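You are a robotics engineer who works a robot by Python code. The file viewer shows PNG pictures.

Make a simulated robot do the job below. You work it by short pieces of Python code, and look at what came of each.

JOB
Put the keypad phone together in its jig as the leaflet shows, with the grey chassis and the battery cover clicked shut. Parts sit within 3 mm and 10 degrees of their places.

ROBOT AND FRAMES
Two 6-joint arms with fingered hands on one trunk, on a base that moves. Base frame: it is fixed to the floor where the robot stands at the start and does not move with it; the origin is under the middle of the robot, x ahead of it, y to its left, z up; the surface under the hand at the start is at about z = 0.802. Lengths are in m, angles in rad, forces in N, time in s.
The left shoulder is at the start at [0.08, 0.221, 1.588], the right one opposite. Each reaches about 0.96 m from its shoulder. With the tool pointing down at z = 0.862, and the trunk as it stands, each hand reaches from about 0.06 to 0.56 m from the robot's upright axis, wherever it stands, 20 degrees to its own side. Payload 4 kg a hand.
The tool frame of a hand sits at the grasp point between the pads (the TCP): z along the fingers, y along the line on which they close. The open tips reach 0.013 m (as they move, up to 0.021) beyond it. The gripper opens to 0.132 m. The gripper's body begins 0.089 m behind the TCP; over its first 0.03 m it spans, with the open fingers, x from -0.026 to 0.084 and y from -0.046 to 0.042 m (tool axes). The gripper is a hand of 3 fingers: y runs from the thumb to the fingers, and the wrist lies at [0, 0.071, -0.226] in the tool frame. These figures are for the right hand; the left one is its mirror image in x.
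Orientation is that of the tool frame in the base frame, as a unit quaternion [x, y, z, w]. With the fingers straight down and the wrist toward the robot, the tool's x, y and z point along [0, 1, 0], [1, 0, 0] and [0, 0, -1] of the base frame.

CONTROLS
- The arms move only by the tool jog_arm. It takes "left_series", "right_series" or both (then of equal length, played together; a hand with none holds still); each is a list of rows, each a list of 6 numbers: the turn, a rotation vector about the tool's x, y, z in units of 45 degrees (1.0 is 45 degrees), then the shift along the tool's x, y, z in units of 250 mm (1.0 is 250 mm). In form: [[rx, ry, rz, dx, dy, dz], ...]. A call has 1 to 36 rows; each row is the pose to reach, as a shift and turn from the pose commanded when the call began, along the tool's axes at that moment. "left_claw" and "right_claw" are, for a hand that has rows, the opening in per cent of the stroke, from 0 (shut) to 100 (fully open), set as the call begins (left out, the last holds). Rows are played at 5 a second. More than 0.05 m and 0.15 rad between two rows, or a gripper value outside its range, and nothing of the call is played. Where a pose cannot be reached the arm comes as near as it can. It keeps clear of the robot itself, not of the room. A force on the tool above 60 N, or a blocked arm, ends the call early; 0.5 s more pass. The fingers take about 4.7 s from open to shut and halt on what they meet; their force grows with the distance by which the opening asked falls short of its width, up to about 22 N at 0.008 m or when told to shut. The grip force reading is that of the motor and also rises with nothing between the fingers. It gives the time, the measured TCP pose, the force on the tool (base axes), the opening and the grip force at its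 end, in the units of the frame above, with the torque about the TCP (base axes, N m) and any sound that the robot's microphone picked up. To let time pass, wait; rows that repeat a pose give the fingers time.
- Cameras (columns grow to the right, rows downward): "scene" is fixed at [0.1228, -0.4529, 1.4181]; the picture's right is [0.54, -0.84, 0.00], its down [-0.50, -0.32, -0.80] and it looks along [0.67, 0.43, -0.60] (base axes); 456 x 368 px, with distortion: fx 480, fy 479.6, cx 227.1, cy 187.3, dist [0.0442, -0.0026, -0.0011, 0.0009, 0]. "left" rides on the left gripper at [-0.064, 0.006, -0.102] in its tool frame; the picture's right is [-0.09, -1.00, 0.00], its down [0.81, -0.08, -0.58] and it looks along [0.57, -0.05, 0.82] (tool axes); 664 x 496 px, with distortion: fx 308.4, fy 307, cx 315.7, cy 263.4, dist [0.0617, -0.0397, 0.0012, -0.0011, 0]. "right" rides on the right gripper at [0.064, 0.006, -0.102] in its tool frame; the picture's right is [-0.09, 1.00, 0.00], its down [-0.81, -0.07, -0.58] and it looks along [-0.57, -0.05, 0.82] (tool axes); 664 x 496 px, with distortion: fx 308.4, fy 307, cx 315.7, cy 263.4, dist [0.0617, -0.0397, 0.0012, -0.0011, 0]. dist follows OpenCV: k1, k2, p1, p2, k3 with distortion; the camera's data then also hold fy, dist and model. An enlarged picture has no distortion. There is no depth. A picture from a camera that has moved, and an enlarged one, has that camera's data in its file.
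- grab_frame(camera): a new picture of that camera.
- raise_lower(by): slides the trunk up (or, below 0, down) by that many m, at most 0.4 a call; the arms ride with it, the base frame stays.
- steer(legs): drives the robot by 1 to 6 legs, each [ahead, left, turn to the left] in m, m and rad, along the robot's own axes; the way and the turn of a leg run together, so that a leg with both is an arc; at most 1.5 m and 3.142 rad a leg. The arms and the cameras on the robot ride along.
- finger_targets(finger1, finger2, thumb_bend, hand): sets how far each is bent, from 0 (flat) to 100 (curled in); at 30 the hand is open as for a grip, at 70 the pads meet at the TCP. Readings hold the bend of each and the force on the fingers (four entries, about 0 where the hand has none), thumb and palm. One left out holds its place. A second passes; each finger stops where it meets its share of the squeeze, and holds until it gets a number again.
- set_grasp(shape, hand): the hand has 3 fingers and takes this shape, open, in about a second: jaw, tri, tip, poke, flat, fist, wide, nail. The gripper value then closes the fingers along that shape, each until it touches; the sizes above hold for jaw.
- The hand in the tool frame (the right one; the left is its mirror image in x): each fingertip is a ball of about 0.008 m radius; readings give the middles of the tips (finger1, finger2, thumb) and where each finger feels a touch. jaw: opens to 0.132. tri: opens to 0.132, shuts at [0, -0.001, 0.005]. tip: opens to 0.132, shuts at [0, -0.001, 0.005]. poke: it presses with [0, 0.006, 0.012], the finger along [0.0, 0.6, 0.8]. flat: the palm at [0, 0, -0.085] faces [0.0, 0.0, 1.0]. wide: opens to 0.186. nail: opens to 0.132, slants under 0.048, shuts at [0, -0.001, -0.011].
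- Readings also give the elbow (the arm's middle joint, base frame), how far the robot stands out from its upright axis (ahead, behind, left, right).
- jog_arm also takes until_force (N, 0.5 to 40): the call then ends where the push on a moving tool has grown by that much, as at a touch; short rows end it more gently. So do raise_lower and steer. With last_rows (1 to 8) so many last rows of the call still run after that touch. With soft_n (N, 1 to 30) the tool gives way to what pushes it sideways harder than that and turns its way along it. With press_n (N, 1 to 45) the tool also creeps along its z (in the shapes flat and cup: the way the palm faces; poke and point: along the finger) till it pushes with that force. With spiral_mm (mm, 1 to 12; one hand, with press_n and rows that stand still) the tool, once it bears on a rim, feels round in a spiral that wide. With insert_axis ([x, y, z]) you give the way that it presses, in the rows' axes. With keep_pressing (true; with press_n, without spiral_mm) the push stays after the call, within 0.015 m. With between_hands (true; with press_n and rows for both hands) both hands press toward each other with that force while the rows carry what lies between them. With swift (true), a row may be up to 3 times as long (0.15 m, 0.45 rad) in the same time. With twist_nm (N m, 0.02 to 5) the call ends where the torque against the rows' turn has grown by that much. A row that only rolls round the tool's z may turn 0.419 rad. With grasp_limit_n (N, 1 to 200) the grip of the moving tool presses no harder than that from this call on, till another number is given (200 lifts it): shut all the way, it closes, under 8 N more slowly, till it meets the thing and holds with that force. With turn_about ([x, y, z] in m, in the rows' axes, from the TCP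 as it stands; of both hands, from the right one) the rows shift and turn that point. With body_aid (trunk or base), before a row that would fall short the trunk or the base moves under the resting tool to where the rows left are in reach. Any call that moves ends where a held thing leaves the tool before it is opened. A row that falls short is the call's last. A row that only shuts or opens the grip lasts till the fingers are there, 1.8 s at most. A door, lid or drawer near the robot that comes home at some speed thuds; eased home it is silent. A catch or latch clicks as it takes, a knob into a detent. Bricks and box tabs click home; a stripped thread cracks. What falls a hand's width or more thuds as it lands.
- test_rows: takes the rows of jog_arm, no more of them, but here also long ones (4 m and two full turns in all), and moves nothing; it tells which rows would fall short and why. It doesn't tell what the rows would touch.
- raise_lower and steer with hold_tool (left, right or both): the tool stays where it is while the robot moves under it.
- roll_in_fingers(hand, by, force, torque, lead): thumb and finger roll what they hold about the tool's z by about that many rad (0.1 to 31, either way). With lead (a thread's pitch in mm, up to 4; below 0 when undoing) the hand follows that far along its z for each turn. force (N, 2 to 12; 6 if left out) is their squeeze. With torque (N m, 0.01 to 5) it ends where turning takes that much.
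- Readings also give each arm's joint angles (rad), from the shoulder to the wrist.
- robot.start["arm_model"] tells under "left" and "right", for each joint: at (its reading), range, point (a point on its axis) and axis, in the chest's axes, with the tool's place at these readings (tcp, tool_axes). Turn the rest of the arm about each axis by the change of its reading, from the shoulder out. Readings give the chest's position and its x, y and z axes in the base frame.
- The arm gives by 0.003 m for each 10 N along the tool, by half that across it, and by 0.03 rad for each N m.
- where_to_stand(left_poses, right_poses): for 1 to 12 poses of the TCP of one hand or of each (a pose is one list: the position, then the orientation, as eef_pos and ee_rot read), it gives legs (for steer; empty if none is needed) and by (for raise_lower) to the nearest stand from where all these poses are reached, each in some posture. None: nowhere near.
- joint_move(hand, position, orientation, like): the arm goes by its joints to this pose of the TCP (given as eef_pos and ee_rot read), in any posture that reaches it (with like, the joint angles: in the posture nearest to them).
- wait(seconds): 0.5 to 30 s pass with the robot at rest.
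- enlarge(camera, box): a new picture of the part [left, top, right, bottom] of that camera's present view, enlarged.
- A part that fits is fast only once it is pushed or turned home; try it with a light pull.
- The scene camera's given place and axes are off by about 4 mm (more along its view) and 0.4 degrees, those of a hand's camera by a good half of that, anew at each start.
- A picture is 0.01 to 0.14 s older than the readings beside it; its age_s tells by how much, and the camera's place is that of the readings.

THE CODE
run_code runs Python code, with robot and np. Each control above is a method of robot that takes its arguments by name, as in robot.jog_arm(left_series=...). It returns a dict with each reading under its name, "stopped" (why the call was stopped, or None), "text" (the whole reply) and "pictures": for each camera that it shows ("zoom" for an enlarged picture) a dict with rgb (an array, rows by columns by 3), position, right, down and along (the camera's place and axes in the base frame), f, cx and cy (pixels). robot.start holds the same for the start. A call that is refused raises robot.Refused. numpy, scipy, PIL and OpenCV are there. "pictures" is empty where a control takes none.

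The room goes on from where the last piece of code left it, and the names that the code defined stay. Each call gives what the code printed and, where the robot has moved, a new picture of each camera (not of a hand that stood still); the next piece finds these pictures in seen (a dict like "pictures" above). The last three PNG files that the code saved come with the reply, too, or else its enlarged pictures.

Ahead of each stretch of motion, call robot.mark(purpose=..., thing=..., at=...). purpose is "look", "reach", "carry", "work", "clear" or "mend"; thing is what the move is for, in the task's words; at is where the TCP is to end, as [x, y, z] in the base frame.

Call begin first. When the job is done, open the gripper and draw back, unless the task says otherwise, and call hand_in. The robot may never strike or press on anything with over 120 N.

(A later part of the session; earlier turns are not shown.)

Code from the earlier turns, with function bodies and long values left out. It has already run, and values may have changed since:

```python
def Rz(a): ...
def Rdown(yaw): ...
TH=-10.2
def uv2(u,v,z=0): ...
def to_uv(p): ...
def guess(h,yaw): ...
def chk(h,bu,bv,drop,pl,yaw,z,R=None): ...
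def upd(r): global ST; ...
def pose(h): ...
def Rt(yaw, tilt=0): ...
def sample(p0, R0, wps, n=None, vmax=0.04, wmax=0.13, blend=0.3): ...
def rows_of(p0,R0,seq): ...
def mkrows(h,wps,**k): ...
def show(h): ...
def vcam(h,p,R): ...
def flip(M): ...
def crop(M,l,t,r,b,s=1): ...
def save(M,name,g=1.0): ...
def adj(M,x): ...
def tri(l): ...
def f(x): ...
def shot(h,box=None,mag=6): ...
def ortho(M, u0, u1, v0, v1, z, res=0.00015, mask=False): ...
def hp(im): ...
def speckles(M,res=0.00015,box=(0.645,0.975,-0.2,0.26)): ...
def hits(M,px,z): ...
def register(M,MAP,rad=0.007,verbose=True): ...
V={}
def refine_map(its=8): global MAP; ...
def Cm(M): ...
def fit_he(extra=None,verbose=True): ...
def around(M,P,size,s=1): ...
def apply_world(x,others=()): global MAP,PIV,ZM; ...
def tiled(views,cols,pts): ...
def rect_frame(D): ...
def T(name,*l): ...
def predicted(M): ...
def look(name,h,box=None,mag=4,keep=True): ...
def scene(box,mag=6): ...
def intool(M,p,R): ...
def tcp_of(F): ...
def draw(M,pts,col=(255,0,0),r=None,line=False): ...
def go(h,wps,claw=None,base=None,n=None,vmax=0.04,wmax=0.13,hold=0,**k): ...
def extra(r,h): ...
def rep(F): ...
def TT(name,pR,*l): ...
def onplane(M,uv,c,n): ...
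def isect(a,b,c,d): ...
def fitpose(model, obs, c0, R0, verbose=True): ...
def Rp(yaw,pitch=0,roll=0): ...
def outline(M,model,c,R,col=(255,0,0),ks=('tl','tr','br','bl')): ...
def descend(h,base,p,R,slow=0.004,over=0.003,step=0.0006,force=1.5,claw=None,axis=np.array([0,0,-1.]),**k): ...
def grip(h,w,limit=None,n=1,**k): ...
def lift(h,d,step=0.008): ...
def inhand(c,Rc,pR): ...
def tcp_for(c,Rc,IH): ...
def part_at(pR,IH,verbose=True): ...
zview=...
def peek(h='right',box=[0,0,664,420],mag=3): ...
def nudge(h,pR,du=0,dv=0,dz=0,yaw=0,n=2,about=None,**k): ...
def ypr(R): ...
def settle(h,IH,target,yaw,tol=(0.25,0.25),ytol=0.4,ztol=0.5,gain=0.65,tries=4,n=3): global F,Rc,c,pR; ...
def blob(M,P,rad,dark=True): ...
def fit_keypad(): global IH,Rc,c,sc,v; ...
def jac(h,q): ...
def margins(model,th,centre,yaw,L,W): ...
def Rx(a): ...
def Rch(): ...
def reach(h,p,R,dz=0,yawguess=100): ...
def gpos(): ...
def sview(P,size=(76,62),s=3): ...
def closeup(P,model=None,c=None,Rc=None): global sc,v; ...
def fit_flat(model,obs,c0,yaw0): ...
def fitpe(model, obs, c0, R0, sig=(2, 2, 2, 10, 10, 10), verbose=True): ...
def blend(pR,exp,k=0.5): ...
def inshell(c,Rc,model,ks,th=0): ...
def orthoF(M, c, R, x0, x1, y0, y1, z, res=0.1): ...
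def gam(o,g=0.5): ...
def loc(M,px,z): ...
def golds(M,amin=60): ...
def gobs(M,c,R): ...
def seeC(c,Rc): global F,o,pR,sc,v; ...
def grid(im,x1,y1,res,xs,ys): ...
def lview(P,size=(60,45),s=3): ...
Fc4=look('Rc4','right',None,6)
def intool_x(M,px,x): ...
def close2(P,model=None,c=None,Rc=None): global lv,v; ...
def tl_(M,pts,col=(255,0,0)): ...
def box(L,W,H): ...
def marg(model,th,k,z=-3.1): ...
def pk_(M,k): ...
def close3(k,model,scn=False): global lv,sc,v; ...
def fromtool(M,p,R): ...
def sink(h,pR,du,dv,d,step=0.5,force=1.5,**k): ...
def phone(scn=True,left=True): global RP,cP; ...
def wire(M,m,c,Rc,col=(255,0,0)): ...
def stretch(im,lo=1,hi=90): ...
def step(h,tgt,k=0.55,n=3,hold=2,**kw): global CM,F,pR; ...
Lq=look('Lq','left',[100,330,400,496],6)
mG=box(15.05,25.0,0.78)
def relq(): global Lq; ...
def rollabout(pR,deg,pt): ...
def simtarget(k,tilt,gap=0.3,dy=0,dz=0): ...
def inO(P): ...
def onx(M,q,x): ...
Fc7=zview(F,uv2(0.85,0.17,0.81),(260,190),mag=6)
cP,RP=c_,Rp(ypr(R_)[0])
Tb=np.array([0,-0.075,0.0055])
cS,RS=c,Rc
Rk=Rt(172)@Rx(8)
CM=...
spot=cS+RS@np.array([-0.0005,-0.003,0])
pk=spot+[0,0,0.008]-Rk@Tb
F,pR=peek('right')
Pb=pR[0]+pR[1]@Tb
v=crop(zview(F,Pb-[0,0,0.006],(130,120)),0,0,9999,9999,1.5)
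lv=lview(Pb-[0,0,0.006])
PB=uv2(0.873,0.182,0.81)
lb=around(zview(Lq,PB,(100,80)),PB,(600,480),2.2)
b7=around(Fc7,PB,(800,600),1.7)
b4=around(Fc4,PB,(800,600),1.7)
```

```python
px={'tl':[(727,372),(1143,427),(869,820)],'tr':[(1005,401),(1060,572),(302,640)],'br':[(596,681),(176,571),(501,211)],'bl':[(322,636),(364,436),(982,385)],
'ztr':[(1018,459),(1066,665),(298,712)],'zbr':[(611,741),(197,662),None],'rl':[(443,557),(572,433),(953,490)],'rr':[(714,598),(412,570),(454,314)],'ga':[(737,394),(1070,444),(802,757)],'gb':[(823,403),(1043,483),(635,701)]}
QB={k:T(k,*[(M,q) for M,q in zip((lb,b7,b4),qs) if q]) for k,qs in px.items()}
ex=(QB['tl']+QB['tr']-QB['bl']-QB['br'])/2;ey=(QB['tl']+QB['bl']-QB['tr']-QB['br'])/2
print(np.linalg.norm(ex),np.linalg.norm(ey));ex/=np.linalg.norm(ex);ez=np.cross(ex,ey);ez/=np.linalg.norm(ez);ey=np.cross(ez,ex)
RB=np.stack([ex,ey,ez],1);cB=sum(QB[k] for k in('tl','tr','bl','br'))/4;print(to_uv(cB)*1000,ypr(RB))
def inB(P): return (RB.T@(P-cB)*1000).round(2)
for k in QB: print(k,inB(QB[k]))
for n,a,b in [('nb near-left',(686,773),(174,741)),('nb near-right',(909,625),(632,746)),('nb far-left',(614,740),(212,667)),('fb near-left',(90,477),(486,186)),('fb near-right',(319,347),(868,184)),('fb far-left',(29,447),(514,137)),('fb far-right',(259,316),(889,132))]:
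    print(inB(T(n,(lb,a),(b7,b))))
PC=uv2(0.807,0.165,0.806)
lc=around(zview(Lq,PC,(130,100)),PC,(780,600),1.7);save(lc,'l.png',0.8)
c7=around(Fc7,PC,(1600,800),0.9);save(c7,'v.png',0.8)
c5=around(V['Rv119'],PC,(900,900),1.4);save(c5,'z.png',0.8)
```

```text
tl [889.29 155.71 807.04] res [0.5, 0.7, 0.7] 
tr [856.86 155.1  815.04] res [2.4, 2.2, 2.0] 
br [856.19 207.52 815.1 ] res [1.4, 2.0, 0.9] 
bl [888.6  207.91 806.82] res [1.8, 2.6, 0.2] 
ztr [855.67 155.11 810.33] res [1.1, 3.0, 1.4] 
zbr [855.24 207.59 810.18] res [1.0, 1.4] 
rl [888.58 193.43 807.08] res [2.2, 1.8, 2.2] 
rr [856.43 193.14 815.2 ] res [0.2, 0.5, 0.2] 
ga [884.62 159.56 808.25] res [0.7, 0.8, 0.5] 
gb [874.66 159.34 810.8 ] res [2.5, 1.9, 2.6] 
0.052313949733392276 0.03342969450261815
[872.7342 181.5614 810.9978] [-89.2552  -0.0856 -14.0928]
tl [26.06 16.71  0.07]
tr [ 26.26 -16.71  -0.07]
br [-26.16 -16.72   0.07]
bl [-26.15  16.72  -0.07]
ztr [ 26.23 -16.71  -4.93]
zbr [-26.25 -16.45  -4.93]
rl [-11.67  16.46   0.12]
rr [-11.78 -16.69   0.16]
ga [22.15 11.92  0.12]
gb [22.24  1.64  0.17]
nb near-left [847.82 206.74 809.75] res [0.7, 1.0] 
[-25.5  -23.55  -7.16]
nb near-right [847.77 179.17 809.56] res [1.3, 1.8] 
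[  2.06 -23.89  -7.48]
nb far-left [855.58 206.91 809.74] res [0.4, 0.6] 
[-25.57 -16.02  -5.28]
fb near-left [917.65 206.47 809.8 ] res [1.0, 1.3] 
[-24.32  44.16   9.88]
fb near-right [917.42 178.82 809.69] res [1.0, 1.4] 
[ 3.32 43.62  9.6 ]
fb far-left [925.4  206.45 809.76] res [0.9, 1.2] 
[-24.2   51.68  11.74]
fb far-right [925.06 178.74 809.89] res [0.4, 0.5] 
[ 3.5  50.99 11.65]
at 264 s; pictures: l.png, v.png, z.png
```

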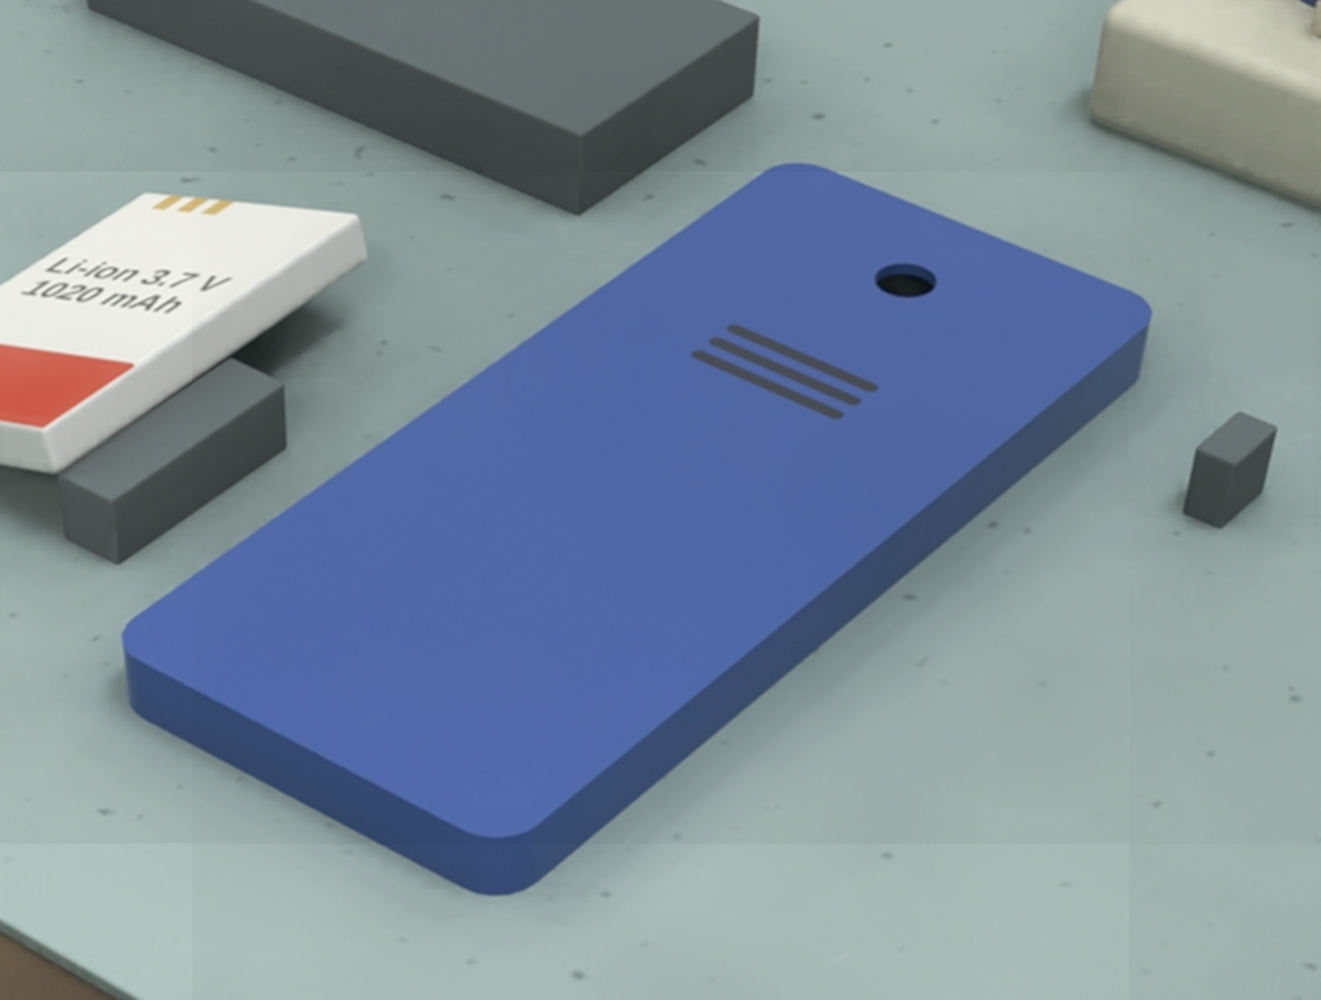

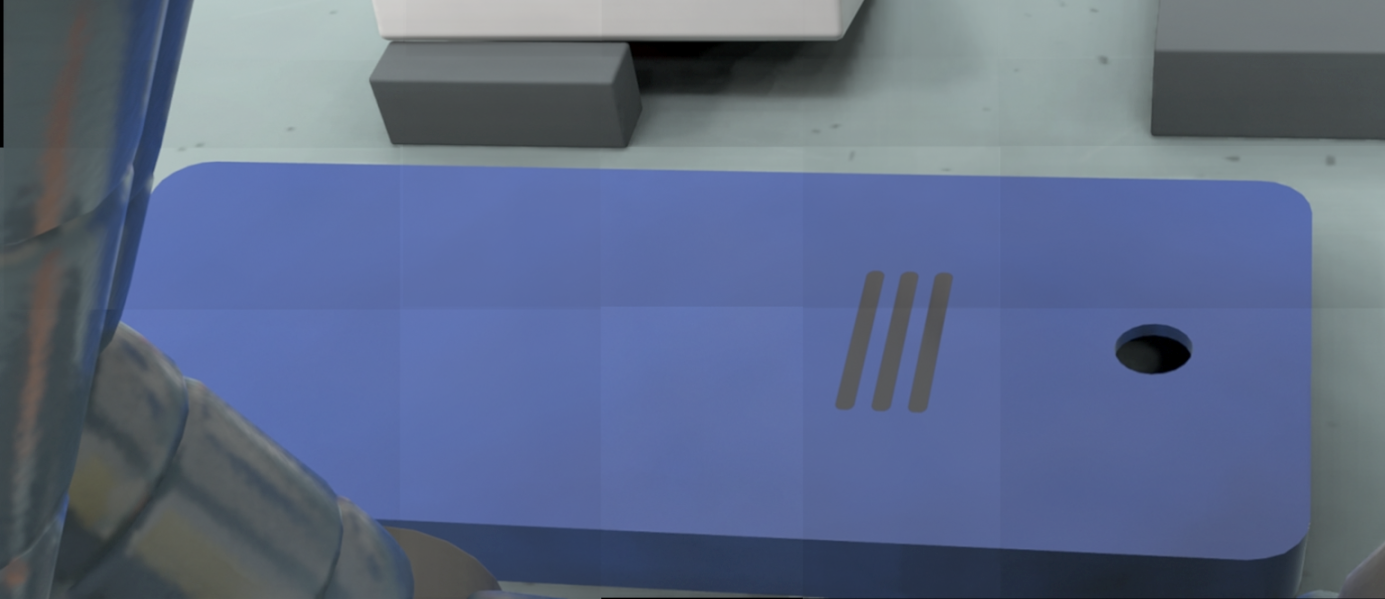

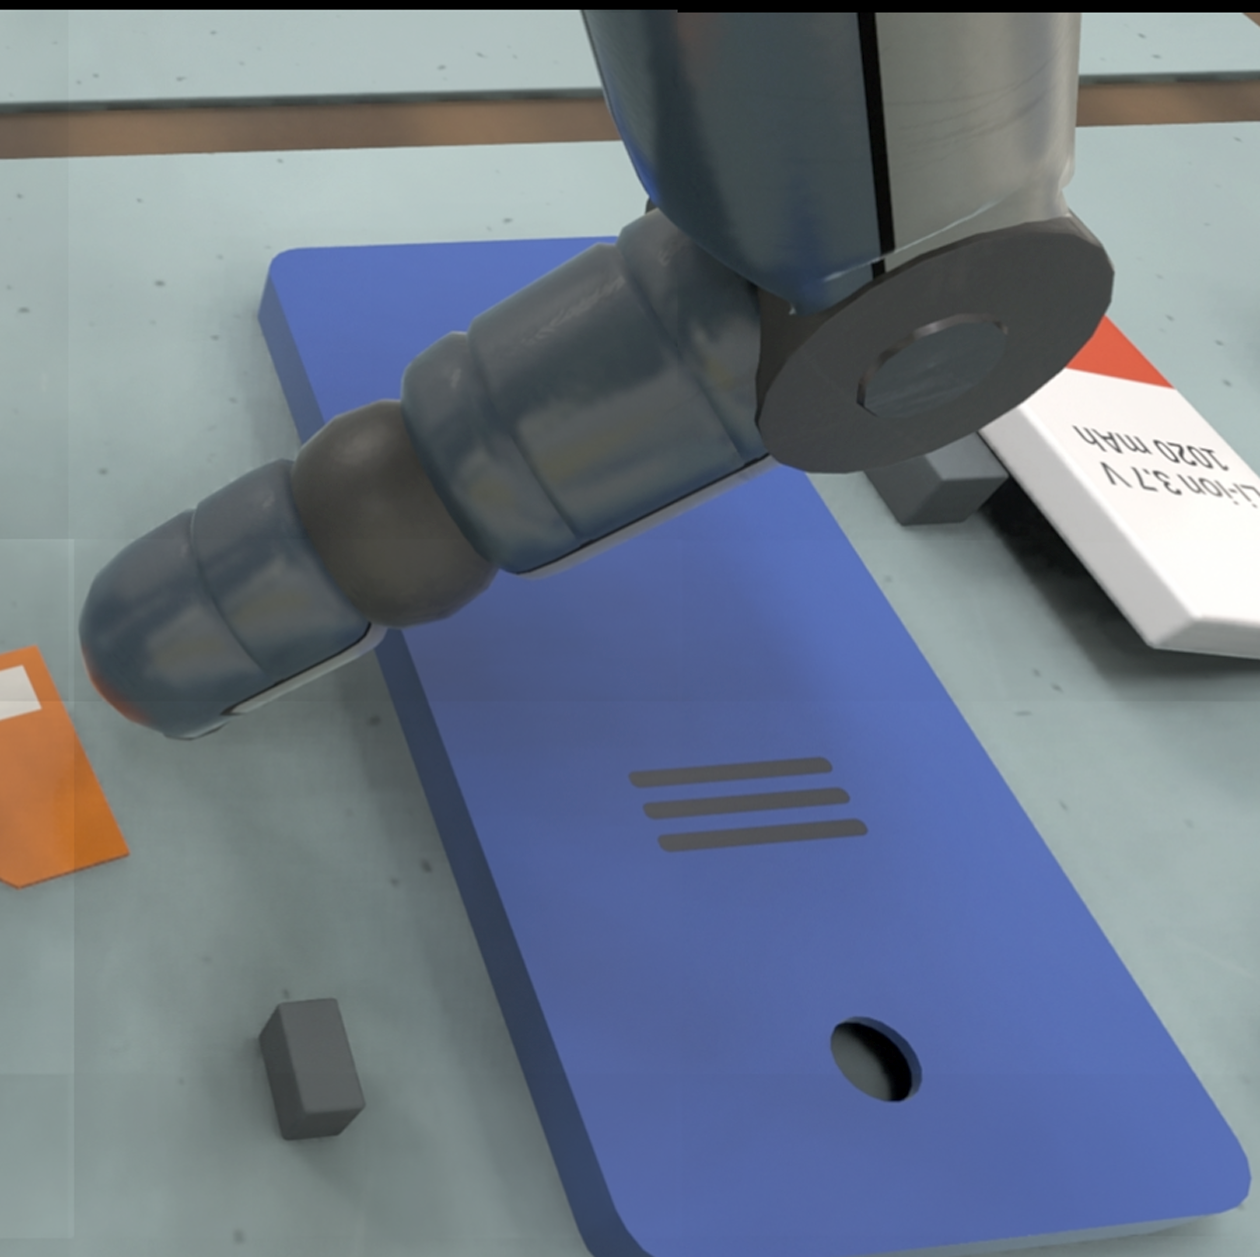

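```python
mB=box(0.0524,0.0335,0.00495)
for k in('rl','rr','ga','gb'): q=RB.T@(QB[k]-cB);q[2]=0;mB[k]=q
print({k:(mB[k]*1000).round(2) for k in mB})
# tool in battery frame: y_tool = -y_bat (fingers on the near side), z_tool=-z_bat
Q0=np.stack([[1,0,0],[0,-1,0],[0,0,-1]],1).astype(float)
RgB=RB@Q0@Rx(1.7);gpB=np.array([0,-0.0016,-0.0025])
pgB=cB-RgB@gpB
print(to_uv(pgB)*1000,(Rz(-TH)@RgB).round(2),reach('left',pgB,RgB,0,-180))
cTB=cP+RP@np.array([-19.91,-0.06,-0.75])/1000
RpB=RP@Q0@Rx(1.7);ppB=cTB-RpB@gpB;print(to_uv(ppB)*1000,reach('left',ppB,RpB,0,-90))
print(show('left'))
pl,Rl=pose('left');print(rep(Lq))
print(robot.test_rows(left_series=rows_of(pl,Rl,[(pgB+[0,0,0.05],RgB),(pgB,RgB)]))['text'])
park=(uv2(0.66,-0.26,0.95),Rt(160))
print(robot.test_rows(right_series=rows_of(*pR,[(pR[0]+[0,0,0.05],pR[1]),park]))['text'])
```

```text
{'tl': array([0.03, 0.02, 0.  ]), 'ztl': array([ 0.03,  0.02, -0.  ]), 'tr': array([ 0.03, -0.02,  0.  ]), 'ztr': array([ 0.03, -0.02, -0.  ]), 'bl': array([-0.03,  0.02,  0.  ]), 'zbl': array([-0.03,  0.02, -0.  ]), 'br': array([-0.03, -0.02,  0.  ]), 'zbr': array([-0.03, -0.02, -0.  ]), 'rl': array([-11.67,  16.46,   0.  ]), 'rr': array([-11.78, -16.69,   0.  ]), 'ga': array([22.15, 11.92,  0.  ]), 'gb': array([22.24,  1.64,  0.  ])}
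[870.6352 181.531  808.8994] [[ 0.01 -0.98 -0.21]
 [-1.   -0.01 -0.  ]
 [ 0.    0.21 -0.98]] (array([-0.15,  0.34,  0.97, -0.09, -0.84, -2.95]), np.float64(0.0))
[721.5056  22.5008 829.4408] (array([-0.73,  0.25,  1.12, -0.55, -1.85, -0.89]), np.float64(0.0))
left t 263.9 uvz [0.6778 0.3695 0.9036] yaw -146.39 zaxis [ 0.0026  0.0011 -1.    ] F [0.4, 0.2, -0.2] T [0.0, 0.02, 0.02] w 0.1317 gf 0.1 [0.1, 0.0, 0.0, 0.1, 0.1, 0.0] stopped None
None
seen tcp [677.28 369.59 903.71] yaw -146.33 zaxis [ 0.0023 -0.0004 -1.    ] minus reading [-0.68 -0.01  0.11]
(array([0.732 , 0.2438, 0.9037]), array([[ 0.3982, -0.9173,  0.0022],
       [-0.9173, -0.3982, -0.0008],
       [ 0.0016, -0.0017, -1.    ]]))
every row is in reach
left fingertips at the last pose, as now bent (base frame): [[0.819, 0.049, 0.82], [0.815, 0.025, 0.82], [0.96, 0.013, 0.789]]
every row is in reach
right fingertips at the last pose, as now bent (base frame): [[0.535, -0.346, 0.944], [0.547, -0.325, 0.944], [0.669, -0.41, 0.945]]
at 264 s; pictures: scene
```

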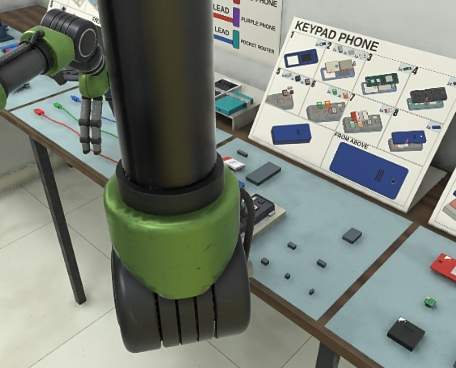

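```python
mB=box(52.4,33.5,4.95)
for k in('rl','rr','ga','gb'): q=RB.T@(QB[k]-cB);q[2]=0;mB[k]=q
print([j['range'] for j in robot.start['arm_model']['left']['joints']] if 'joints' in robot.start['arm_model']['left'] else robot.start['arm_model']['left'].keys())
def go2(wl,wr,bl,br,n,lclaw=None,rclaw=None,test=False,**k):
    a={'left_series':rows_of(*bl,sample(*bl,wl,n=n)),'right_series':rows_of(*br,sample(*br,wr,n=n))}
    if test: return robot.test_rows(**a)['text']
    if lclaw is not None: a['left_claw']=100*lclaw/0.132
    if rclaw is not None: a['right_claw']=100*rclaw/0.132
    r=upd(robot.jog_arm(**a,**k));show('right');show('left');extra(r,'left');return r
pL=rep(Lq)
hov=(pgB+RB[:,2]*0.022,RgB)
wl=[(pgB+uv2(-0.005,0.02,0.062),RgB,0.03),(hov[0],RgB,0.008)]
wr=[(pR[0]+[0,0,0.028],pR[1],0.008),(pR[0]+uv2(-0.005,-0.06,0.085),Rt(168),0.03),(park[0],park[1],0.04)]
tx=go2(wl,wr,pL,pR,21,test=True);print(tx)
for (p_,R_),(p2,R2) in zip(sample(*pL,wl,n=21),sample(*pR,wr,n=21)): print((to_uv(p_)*1000).round(0),(to_uv(p2+R2@Tb)*1000).round(0))
```

```text
dict_keys(['at', 'range', 'point', 'axis', 'slides', 'tcp', 'tool_axes'])
seen tcp [677.28 369.59 903.71] yaw -146.33 zaxis [ 0.0023 -0.0004 -1.    ] minus reading [-0.68 -0.01  0.11]
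every row is in reach
left fingertips at the last pose, as now bent (base frame): [[0.824, 0.048, 0.841], [0.82, 0.024, 0.841], [0.966, 0.012, 0.81]]
right fingertips at the last pose, as now bent (base frame): [[0.535, -0.346, 0.944], [0.547, -0.325, 0.944], [0.669, -0.41, 0.945]]
[683. 365. 903.] [734.  22. 836.]
[694. 355. 901.] [734.  22. 839.]
[711. 340. 898.] [734.  22. 845.]
[727. 325. 895.] [734.  22. 850.]
[744. 310. 892.] [734.  21. 855.]
[761. 295. 889.] [734.  17. 862.]
[777. 280. 886.] [733.   9. 870.]
[794. 265. 883.] [732.  -2. 879.]
[811. 250. 880.] [731. -16. 889.]
[828. 236. 878.] [730. -34. 898.]
[843. 221. 874.] [729. -54. 906.]
[855. 210. 871.] [729. -76. 912.]
[864. 202. 867.] [ 729. -101.  917.]
[868. 197. 862.] [ 729. -127.  921.]
[869. 195. 857.] [ 729. -154.  925.]
[871. 192. 851.] [ 730. -180.  929.]
[872. 189. 846.] [ 730. -207.  933.]
[873. 187. 841.] [ 730. -233.  937.]
[875. 184. 836.] [ 730. -259.  941.]
[876. 182. 832.] [ 730. -277.  943.]
[876. 182. 830.] [ 730. -286.  944.]
at 264 s; pictures: scene
```

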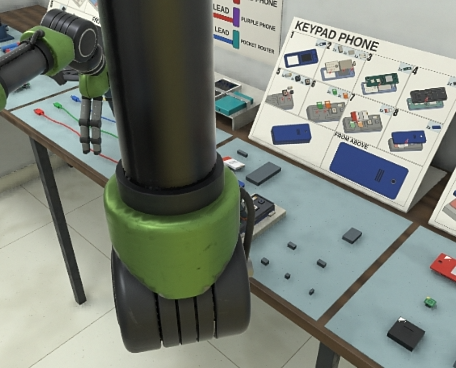

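```python
robot.mark(purpose='reach',thing='battery',at=list(map(float,pgB)))
r=upd(robot.set_grasp(shape='nail',hand='left'))
r=go2(wl,wr,pL,pR,22,lclaw=0.033)
F,pL=peek('left');print('err',(to_uv(pL[0]-hov[0])*1000).round(2));CM=blend(pL,hov,0.3)
def rerq():
    global Rq_
    Rq_=look('Rq','right',[170,330,470,496],6)
def rview(P,size=(60,45),s=3):
    L_=zview(Rq_,P,size);return around(L_,P,(size[0]*6,size[1]*6),s)
rerq();rep(Rq_)
v=crop(zview(F,cB+[0,0,0.01],(220,170)),0,0,9999,9999,1);save(outline(v,mB,cB,RB),'v.png',0.7)
rv=rview(cB+[0,0,0.012],(60,45),3.4);save(outline(rv,mB,cB,RB),'r.png',0.7)
sc=around(sview(cB+[0,0,0.012],s=1),cB+[0,0,0.012],(300,220),4);save(outline(sc,mB,cB,RB),'s.png',0.7)
```

```text
right t 270.2 uvz [ 0.661  -0.261   0.9484] yaw 160.10 zaxis [-0.0031 -0.0026 -1.    ] F [-0.1, -0.7, -0.1] T [-0.01, -0.03, 0.03] w 0.1316 gf 0.2 [0.1, 0.0, 0.1, 0.1, 0.0, 0.0] stopped None
left t 270.2 uvz [0.8753 0.1809 0.8314] yaw -179.34 zaxis [-0.2131 -0.0019 -0.977 ] F [0.5, 0.3, -0.4] T [-0.03, -0.01, 0.01] w 0.0331 gf 0.1 [0.0, 0.0, 0.0, 0.1, 0.0, 0.1] stopped None
  tips [[-0.0125, 0.024, -0.0103], [0.0115, 0.0237, -0.0103], [0.0006, -0.0255, -0.0118]] bend [65.0, 65.0, 48.0] q [-0.155, 0.311, 0.0, 1.086, -0.087, -0.918, -2.96]
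reg 148 123 rms px 0.22 [ 0.3 -0.7  0.6 -0.4 -0.6  1.6]
seen tcp [876.24 180.82 830.  ] yaw -179.19 zaxis [-0.2152 -0.0014 -0.9766] minus reading [ 0.93 -0.05 -1.4 ]
err [ 0.25 -0.82 -0.24]
reg 295 225 rms px 0.13 [ 0.  -0.  -1.2 -0.3  0.1  2. ]
seen tcp [ 661.86 -258.32  948.31] yaw 160.26 zaxis [-0.0029 -0.0029 -1.    ] minus reading [ 0.9   2.65 -0.09]
at 270 s; pictures: scene, right, left, v.png, r.png, s.png
```

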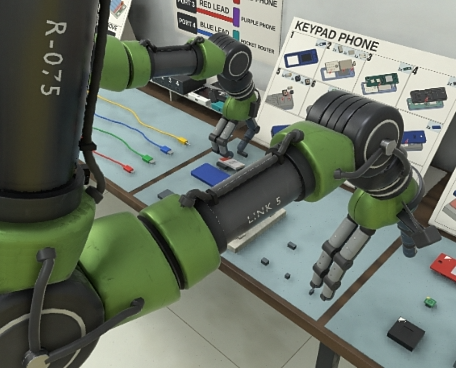

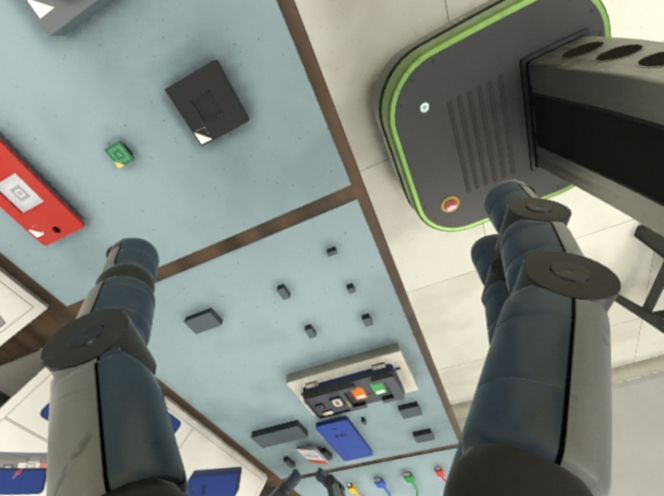

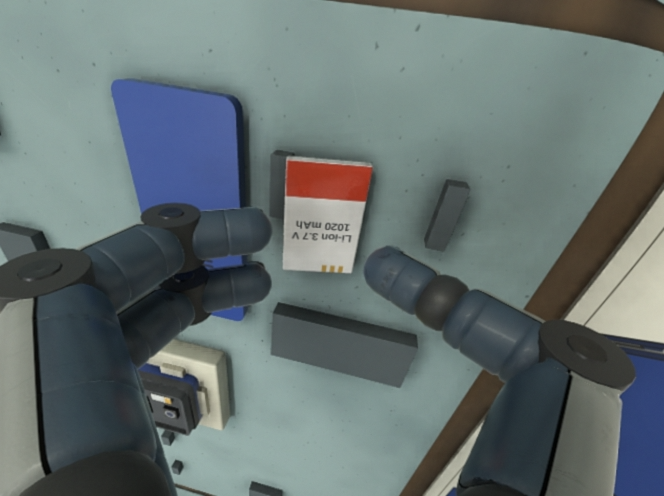

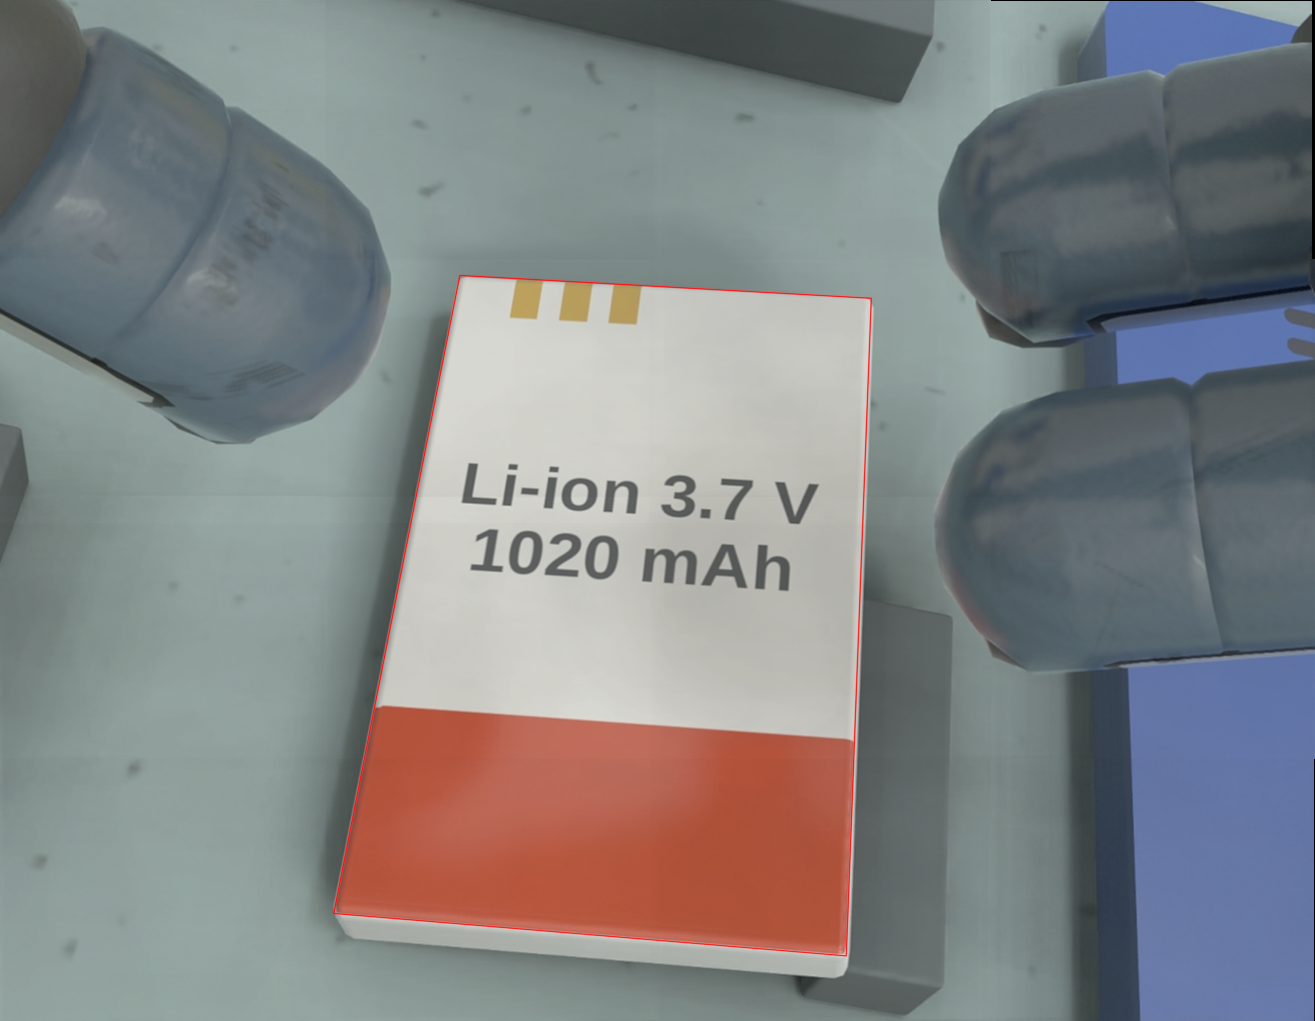

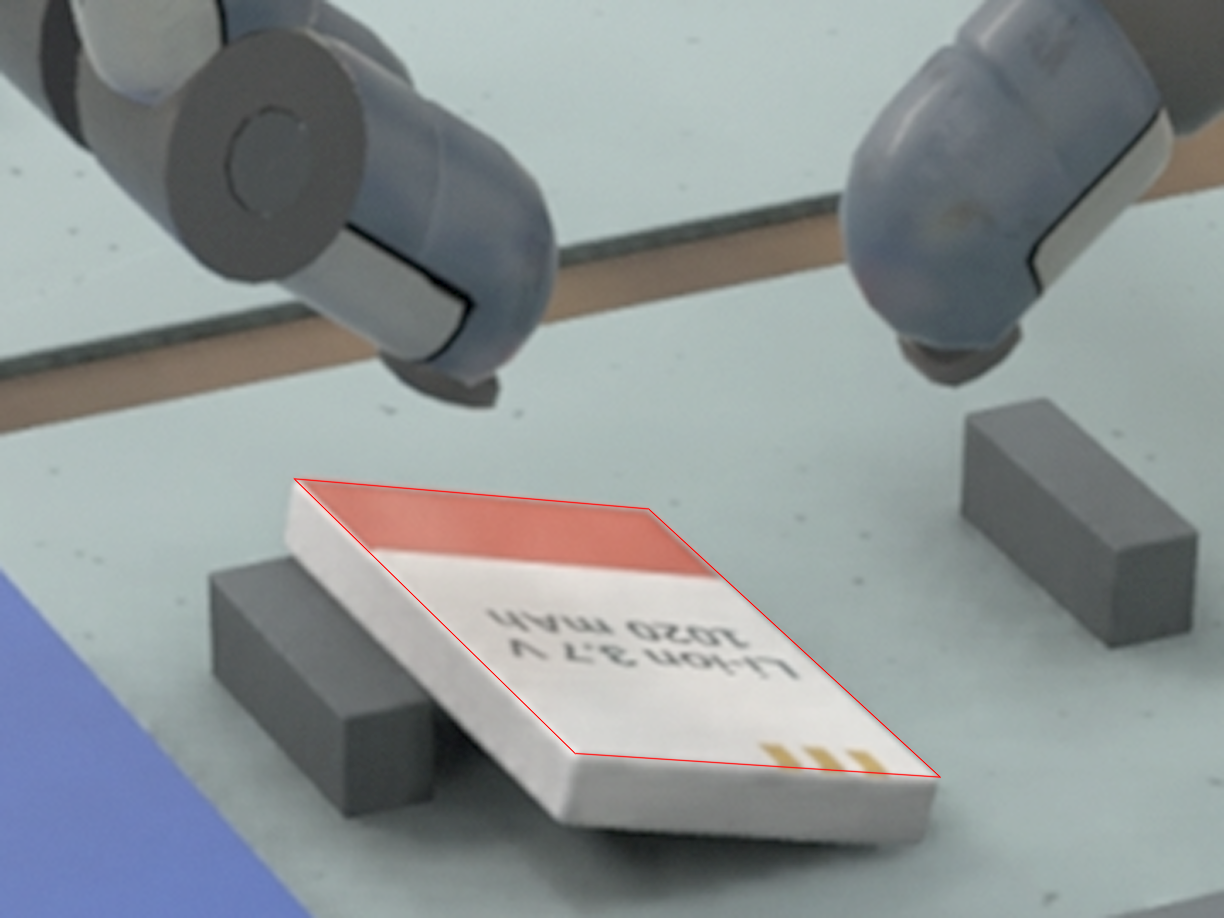

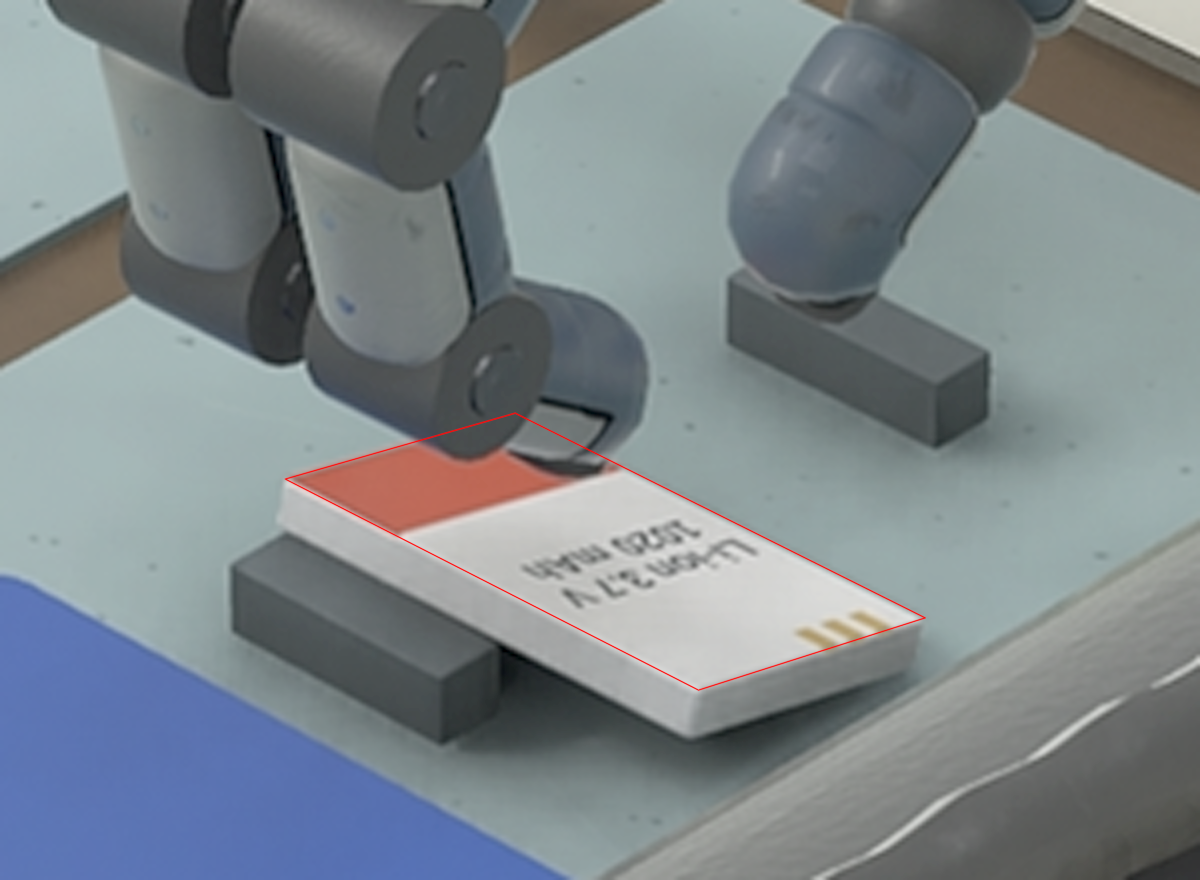

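```python
def inT(P): return (pL[1].T@(P-pL[0])*1000).round(2)
Pt=T('thumb ball',(v,(258,308)),(rv,(950,228)),(sc,(816,214)));print(inT(Pt))
Pf=T('f2 ball',(v,(1057,222)),(rv,(447,268)),(sc,(560,380)));print(inT(Pf))
rt=intool(rv,*pL);st=intool(sc,*pL);vt=intool(v,*pL)
x0=inT(Pt)[0];x2=inT(Pf)[0]
print('thumb nail corners',onx(rt,(952,386),x0+3.3),onx(rt,(905,350),x0-3.3),onx(st,(838,322),x0+3.3))
print('f2 nail corner',onx(rt,(493,407),x2+3.3),onx(rt,(498,385),x2+3.3),onx(st,(598,475),x2+3.3),onx(vt,(989,335),x2-3.3),'lowest',onx(rt,(450,402),x2+4))
def ball(M,P,r=0.008):
    d=P-M['position'];d/=np.linalg.norm(d);a=np.cross(d,[0,0,1.]);a/=np.linalg.norm(a);b=np.cross(d,a)
    return draw(M,[P+r*(np.cos(t)*a+np.sin(t)*b) for t in np.linspace(0,6.28,40)],(255,255,0),line=True)
save(ball(ball(v,Pt),Pf),'v.png',0.7);save(ball(ball(rv,Pt),Pf),'r.png',0.7)
```

```text
thumb ball [901.22 180.97 835.12] res [10.5, 4.9, 3.6]   <<<< BAD
[  0.18 -23.3  -10.37]
f2 ball [852.92 169.04 844.6 ] res [4.2, 4.5, 2.5] 
[11.43 26.07 -9.22]
thumb nail corners [  3.5 -24.9  -0.5] [ -3.1 -24.1  -0.7] [  3.5 -25.5  -0.3]
f2 nail corner [14.7 22.3 -1.1] [14.7 22.2 -2.5] [14.7 22.6 -0.4] [ 8.1 22.7 -1.4] lowest [15.4 26.4 -1.5]
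at 270 s; pictures: v.png, r.png
```

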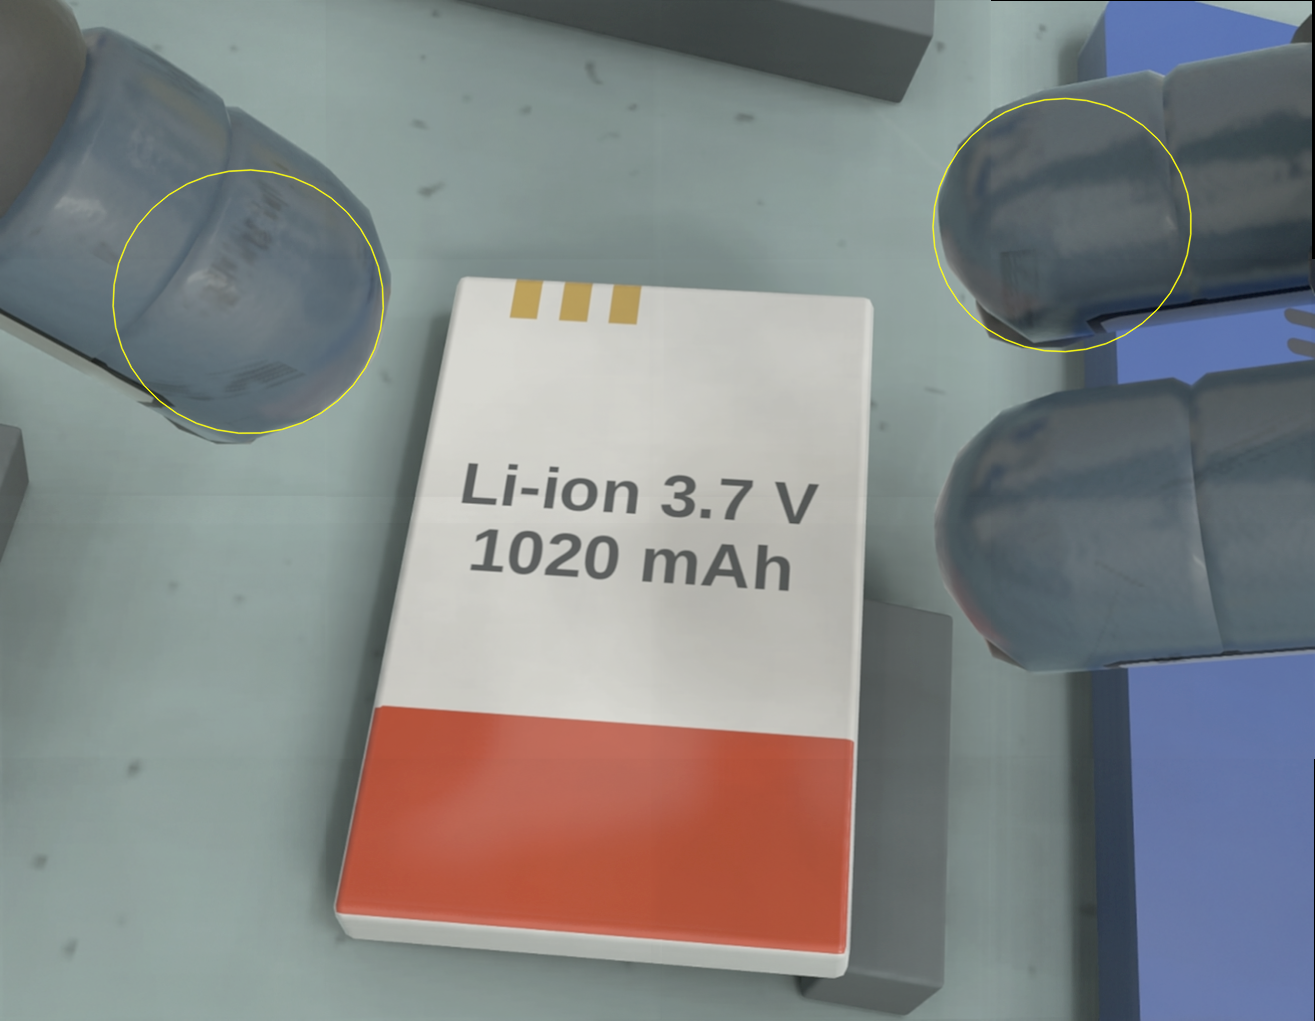

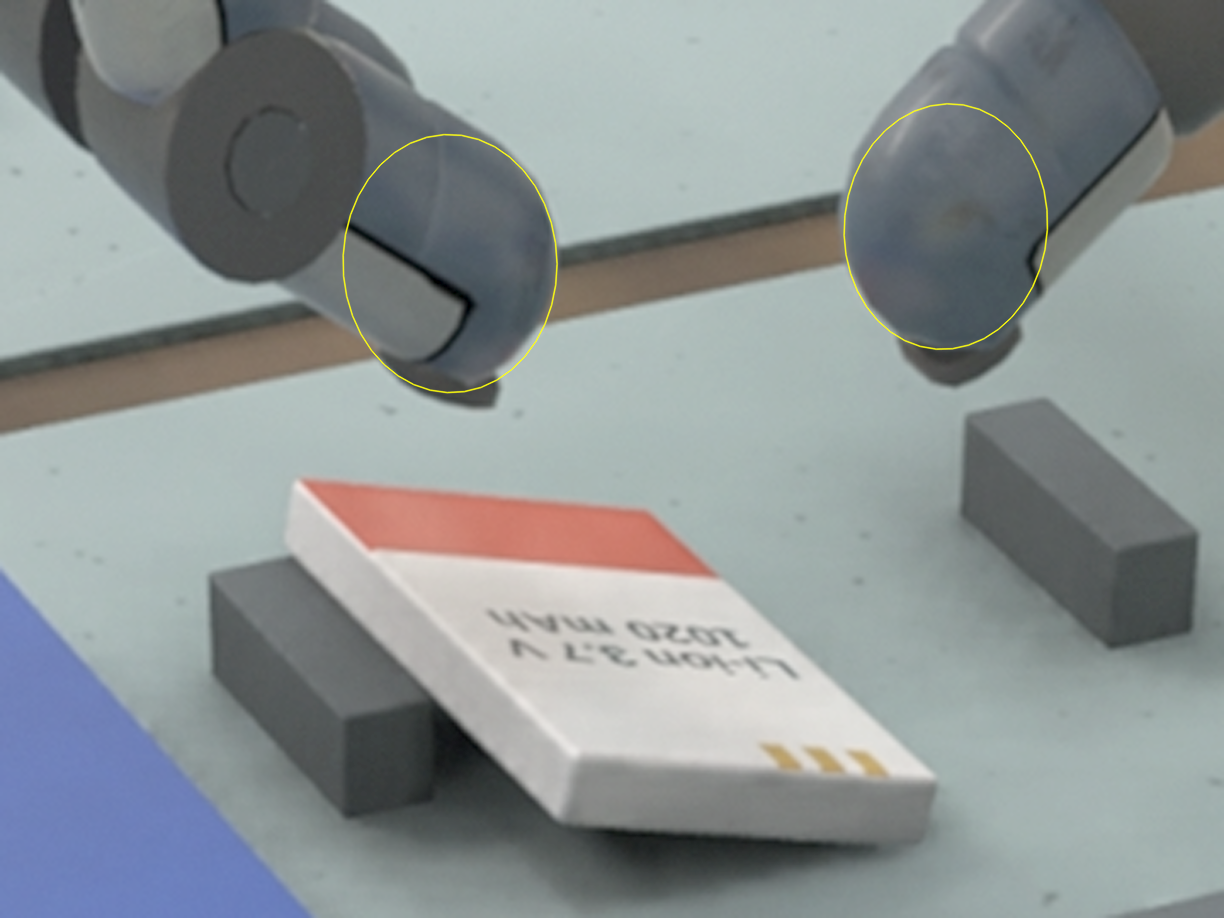

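```python
RgB=RB@Q0@Rx(0.7);gpB=np.array([-0.0003,-0.0020,-0.0025]);pgB=cB-RgB@gpB
r=go('left',[(pgB+RB[:,2]*0.004,RgB,0.006),(pgB+RB[:,2]*0.0003,RgB,0.002)],base=CM,hold=2,until_force=2.5)
F,pL=peek('left');print('battery in tool',inT(cB),[inT(cB+RB@np.array([x,y,0])/1000) for x,y in((0,16.75),(12,-16.75),(-12,-16.75))])
def closeL(model,c,Rc,P=None,size=(200,160),rs=(60,45),scn=False):
    global v,rv,sc
    P=c if P is None else P
    v=crop(zview(F,P,size),0,0,9999,9999,220/size[0]);save(outline(v,model,c,Rc),'v.png',0.7)
    rv=rview(P,rs,204/rs[0]);save(outline(rv,model,c,Rc),'r.png',0.7)
    if scn: sc=around(sview(P,s=1),P,(300,220),4);save(outline(sc,model,c,Rc),'s.png',0.7)
rerq();closeL(mB,cB,RB)
```

```text
left t 272.4 uvz [0.8701 0.1823 0.8075] yaw -179.27 zaxis [-0.2284 -0.0021 -0.9736] F [1.0, 0.5, -0.9] T [0.01, -0.02, 0.02] w 0.0331 gf 0.0 [0.0, 0.0, 0.0, 0.1, 0.0, 0.0] stopped None
  tips [[-0.0125, 0.024, -0.0103], [0.0115, 0.0237, -0.0103], [0.0006, -0.0255, -0.0118]] bend [65.0, 65.0, 48.0] q [-0.152, 0.325, 0.0, 1.002, -0.087, -0.864, -2.957]
  ! left_mean force: [-0.07, 0.0, 0.49]
  ! right_mean force: [0.08, 0.4, -0.29]
reg 92 81 rms px 0.25 [ 1.4 -0.7  0.4  0.3  0.2  0.8]
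seen tcp [870.31 182.88 809.41] yaw -179.16 zaxis [-0.2298 -0.0006 -0.9732] minus reading [0.23 0.62 1.91]
battery in tool [ 1.35 -1.97 -2.11] [array([  1.38, -18.72,  -1.87]), array([13.31, 14.8 , -2.39]), array([-10.69,  14.75,  -2.3 ])]
reg 279 212 rms px 0.13 [-0.   0.2 -1.2 -0.2  0.1  1.9]
at 272 s; pictures: scene, left, v.png, r.png
```

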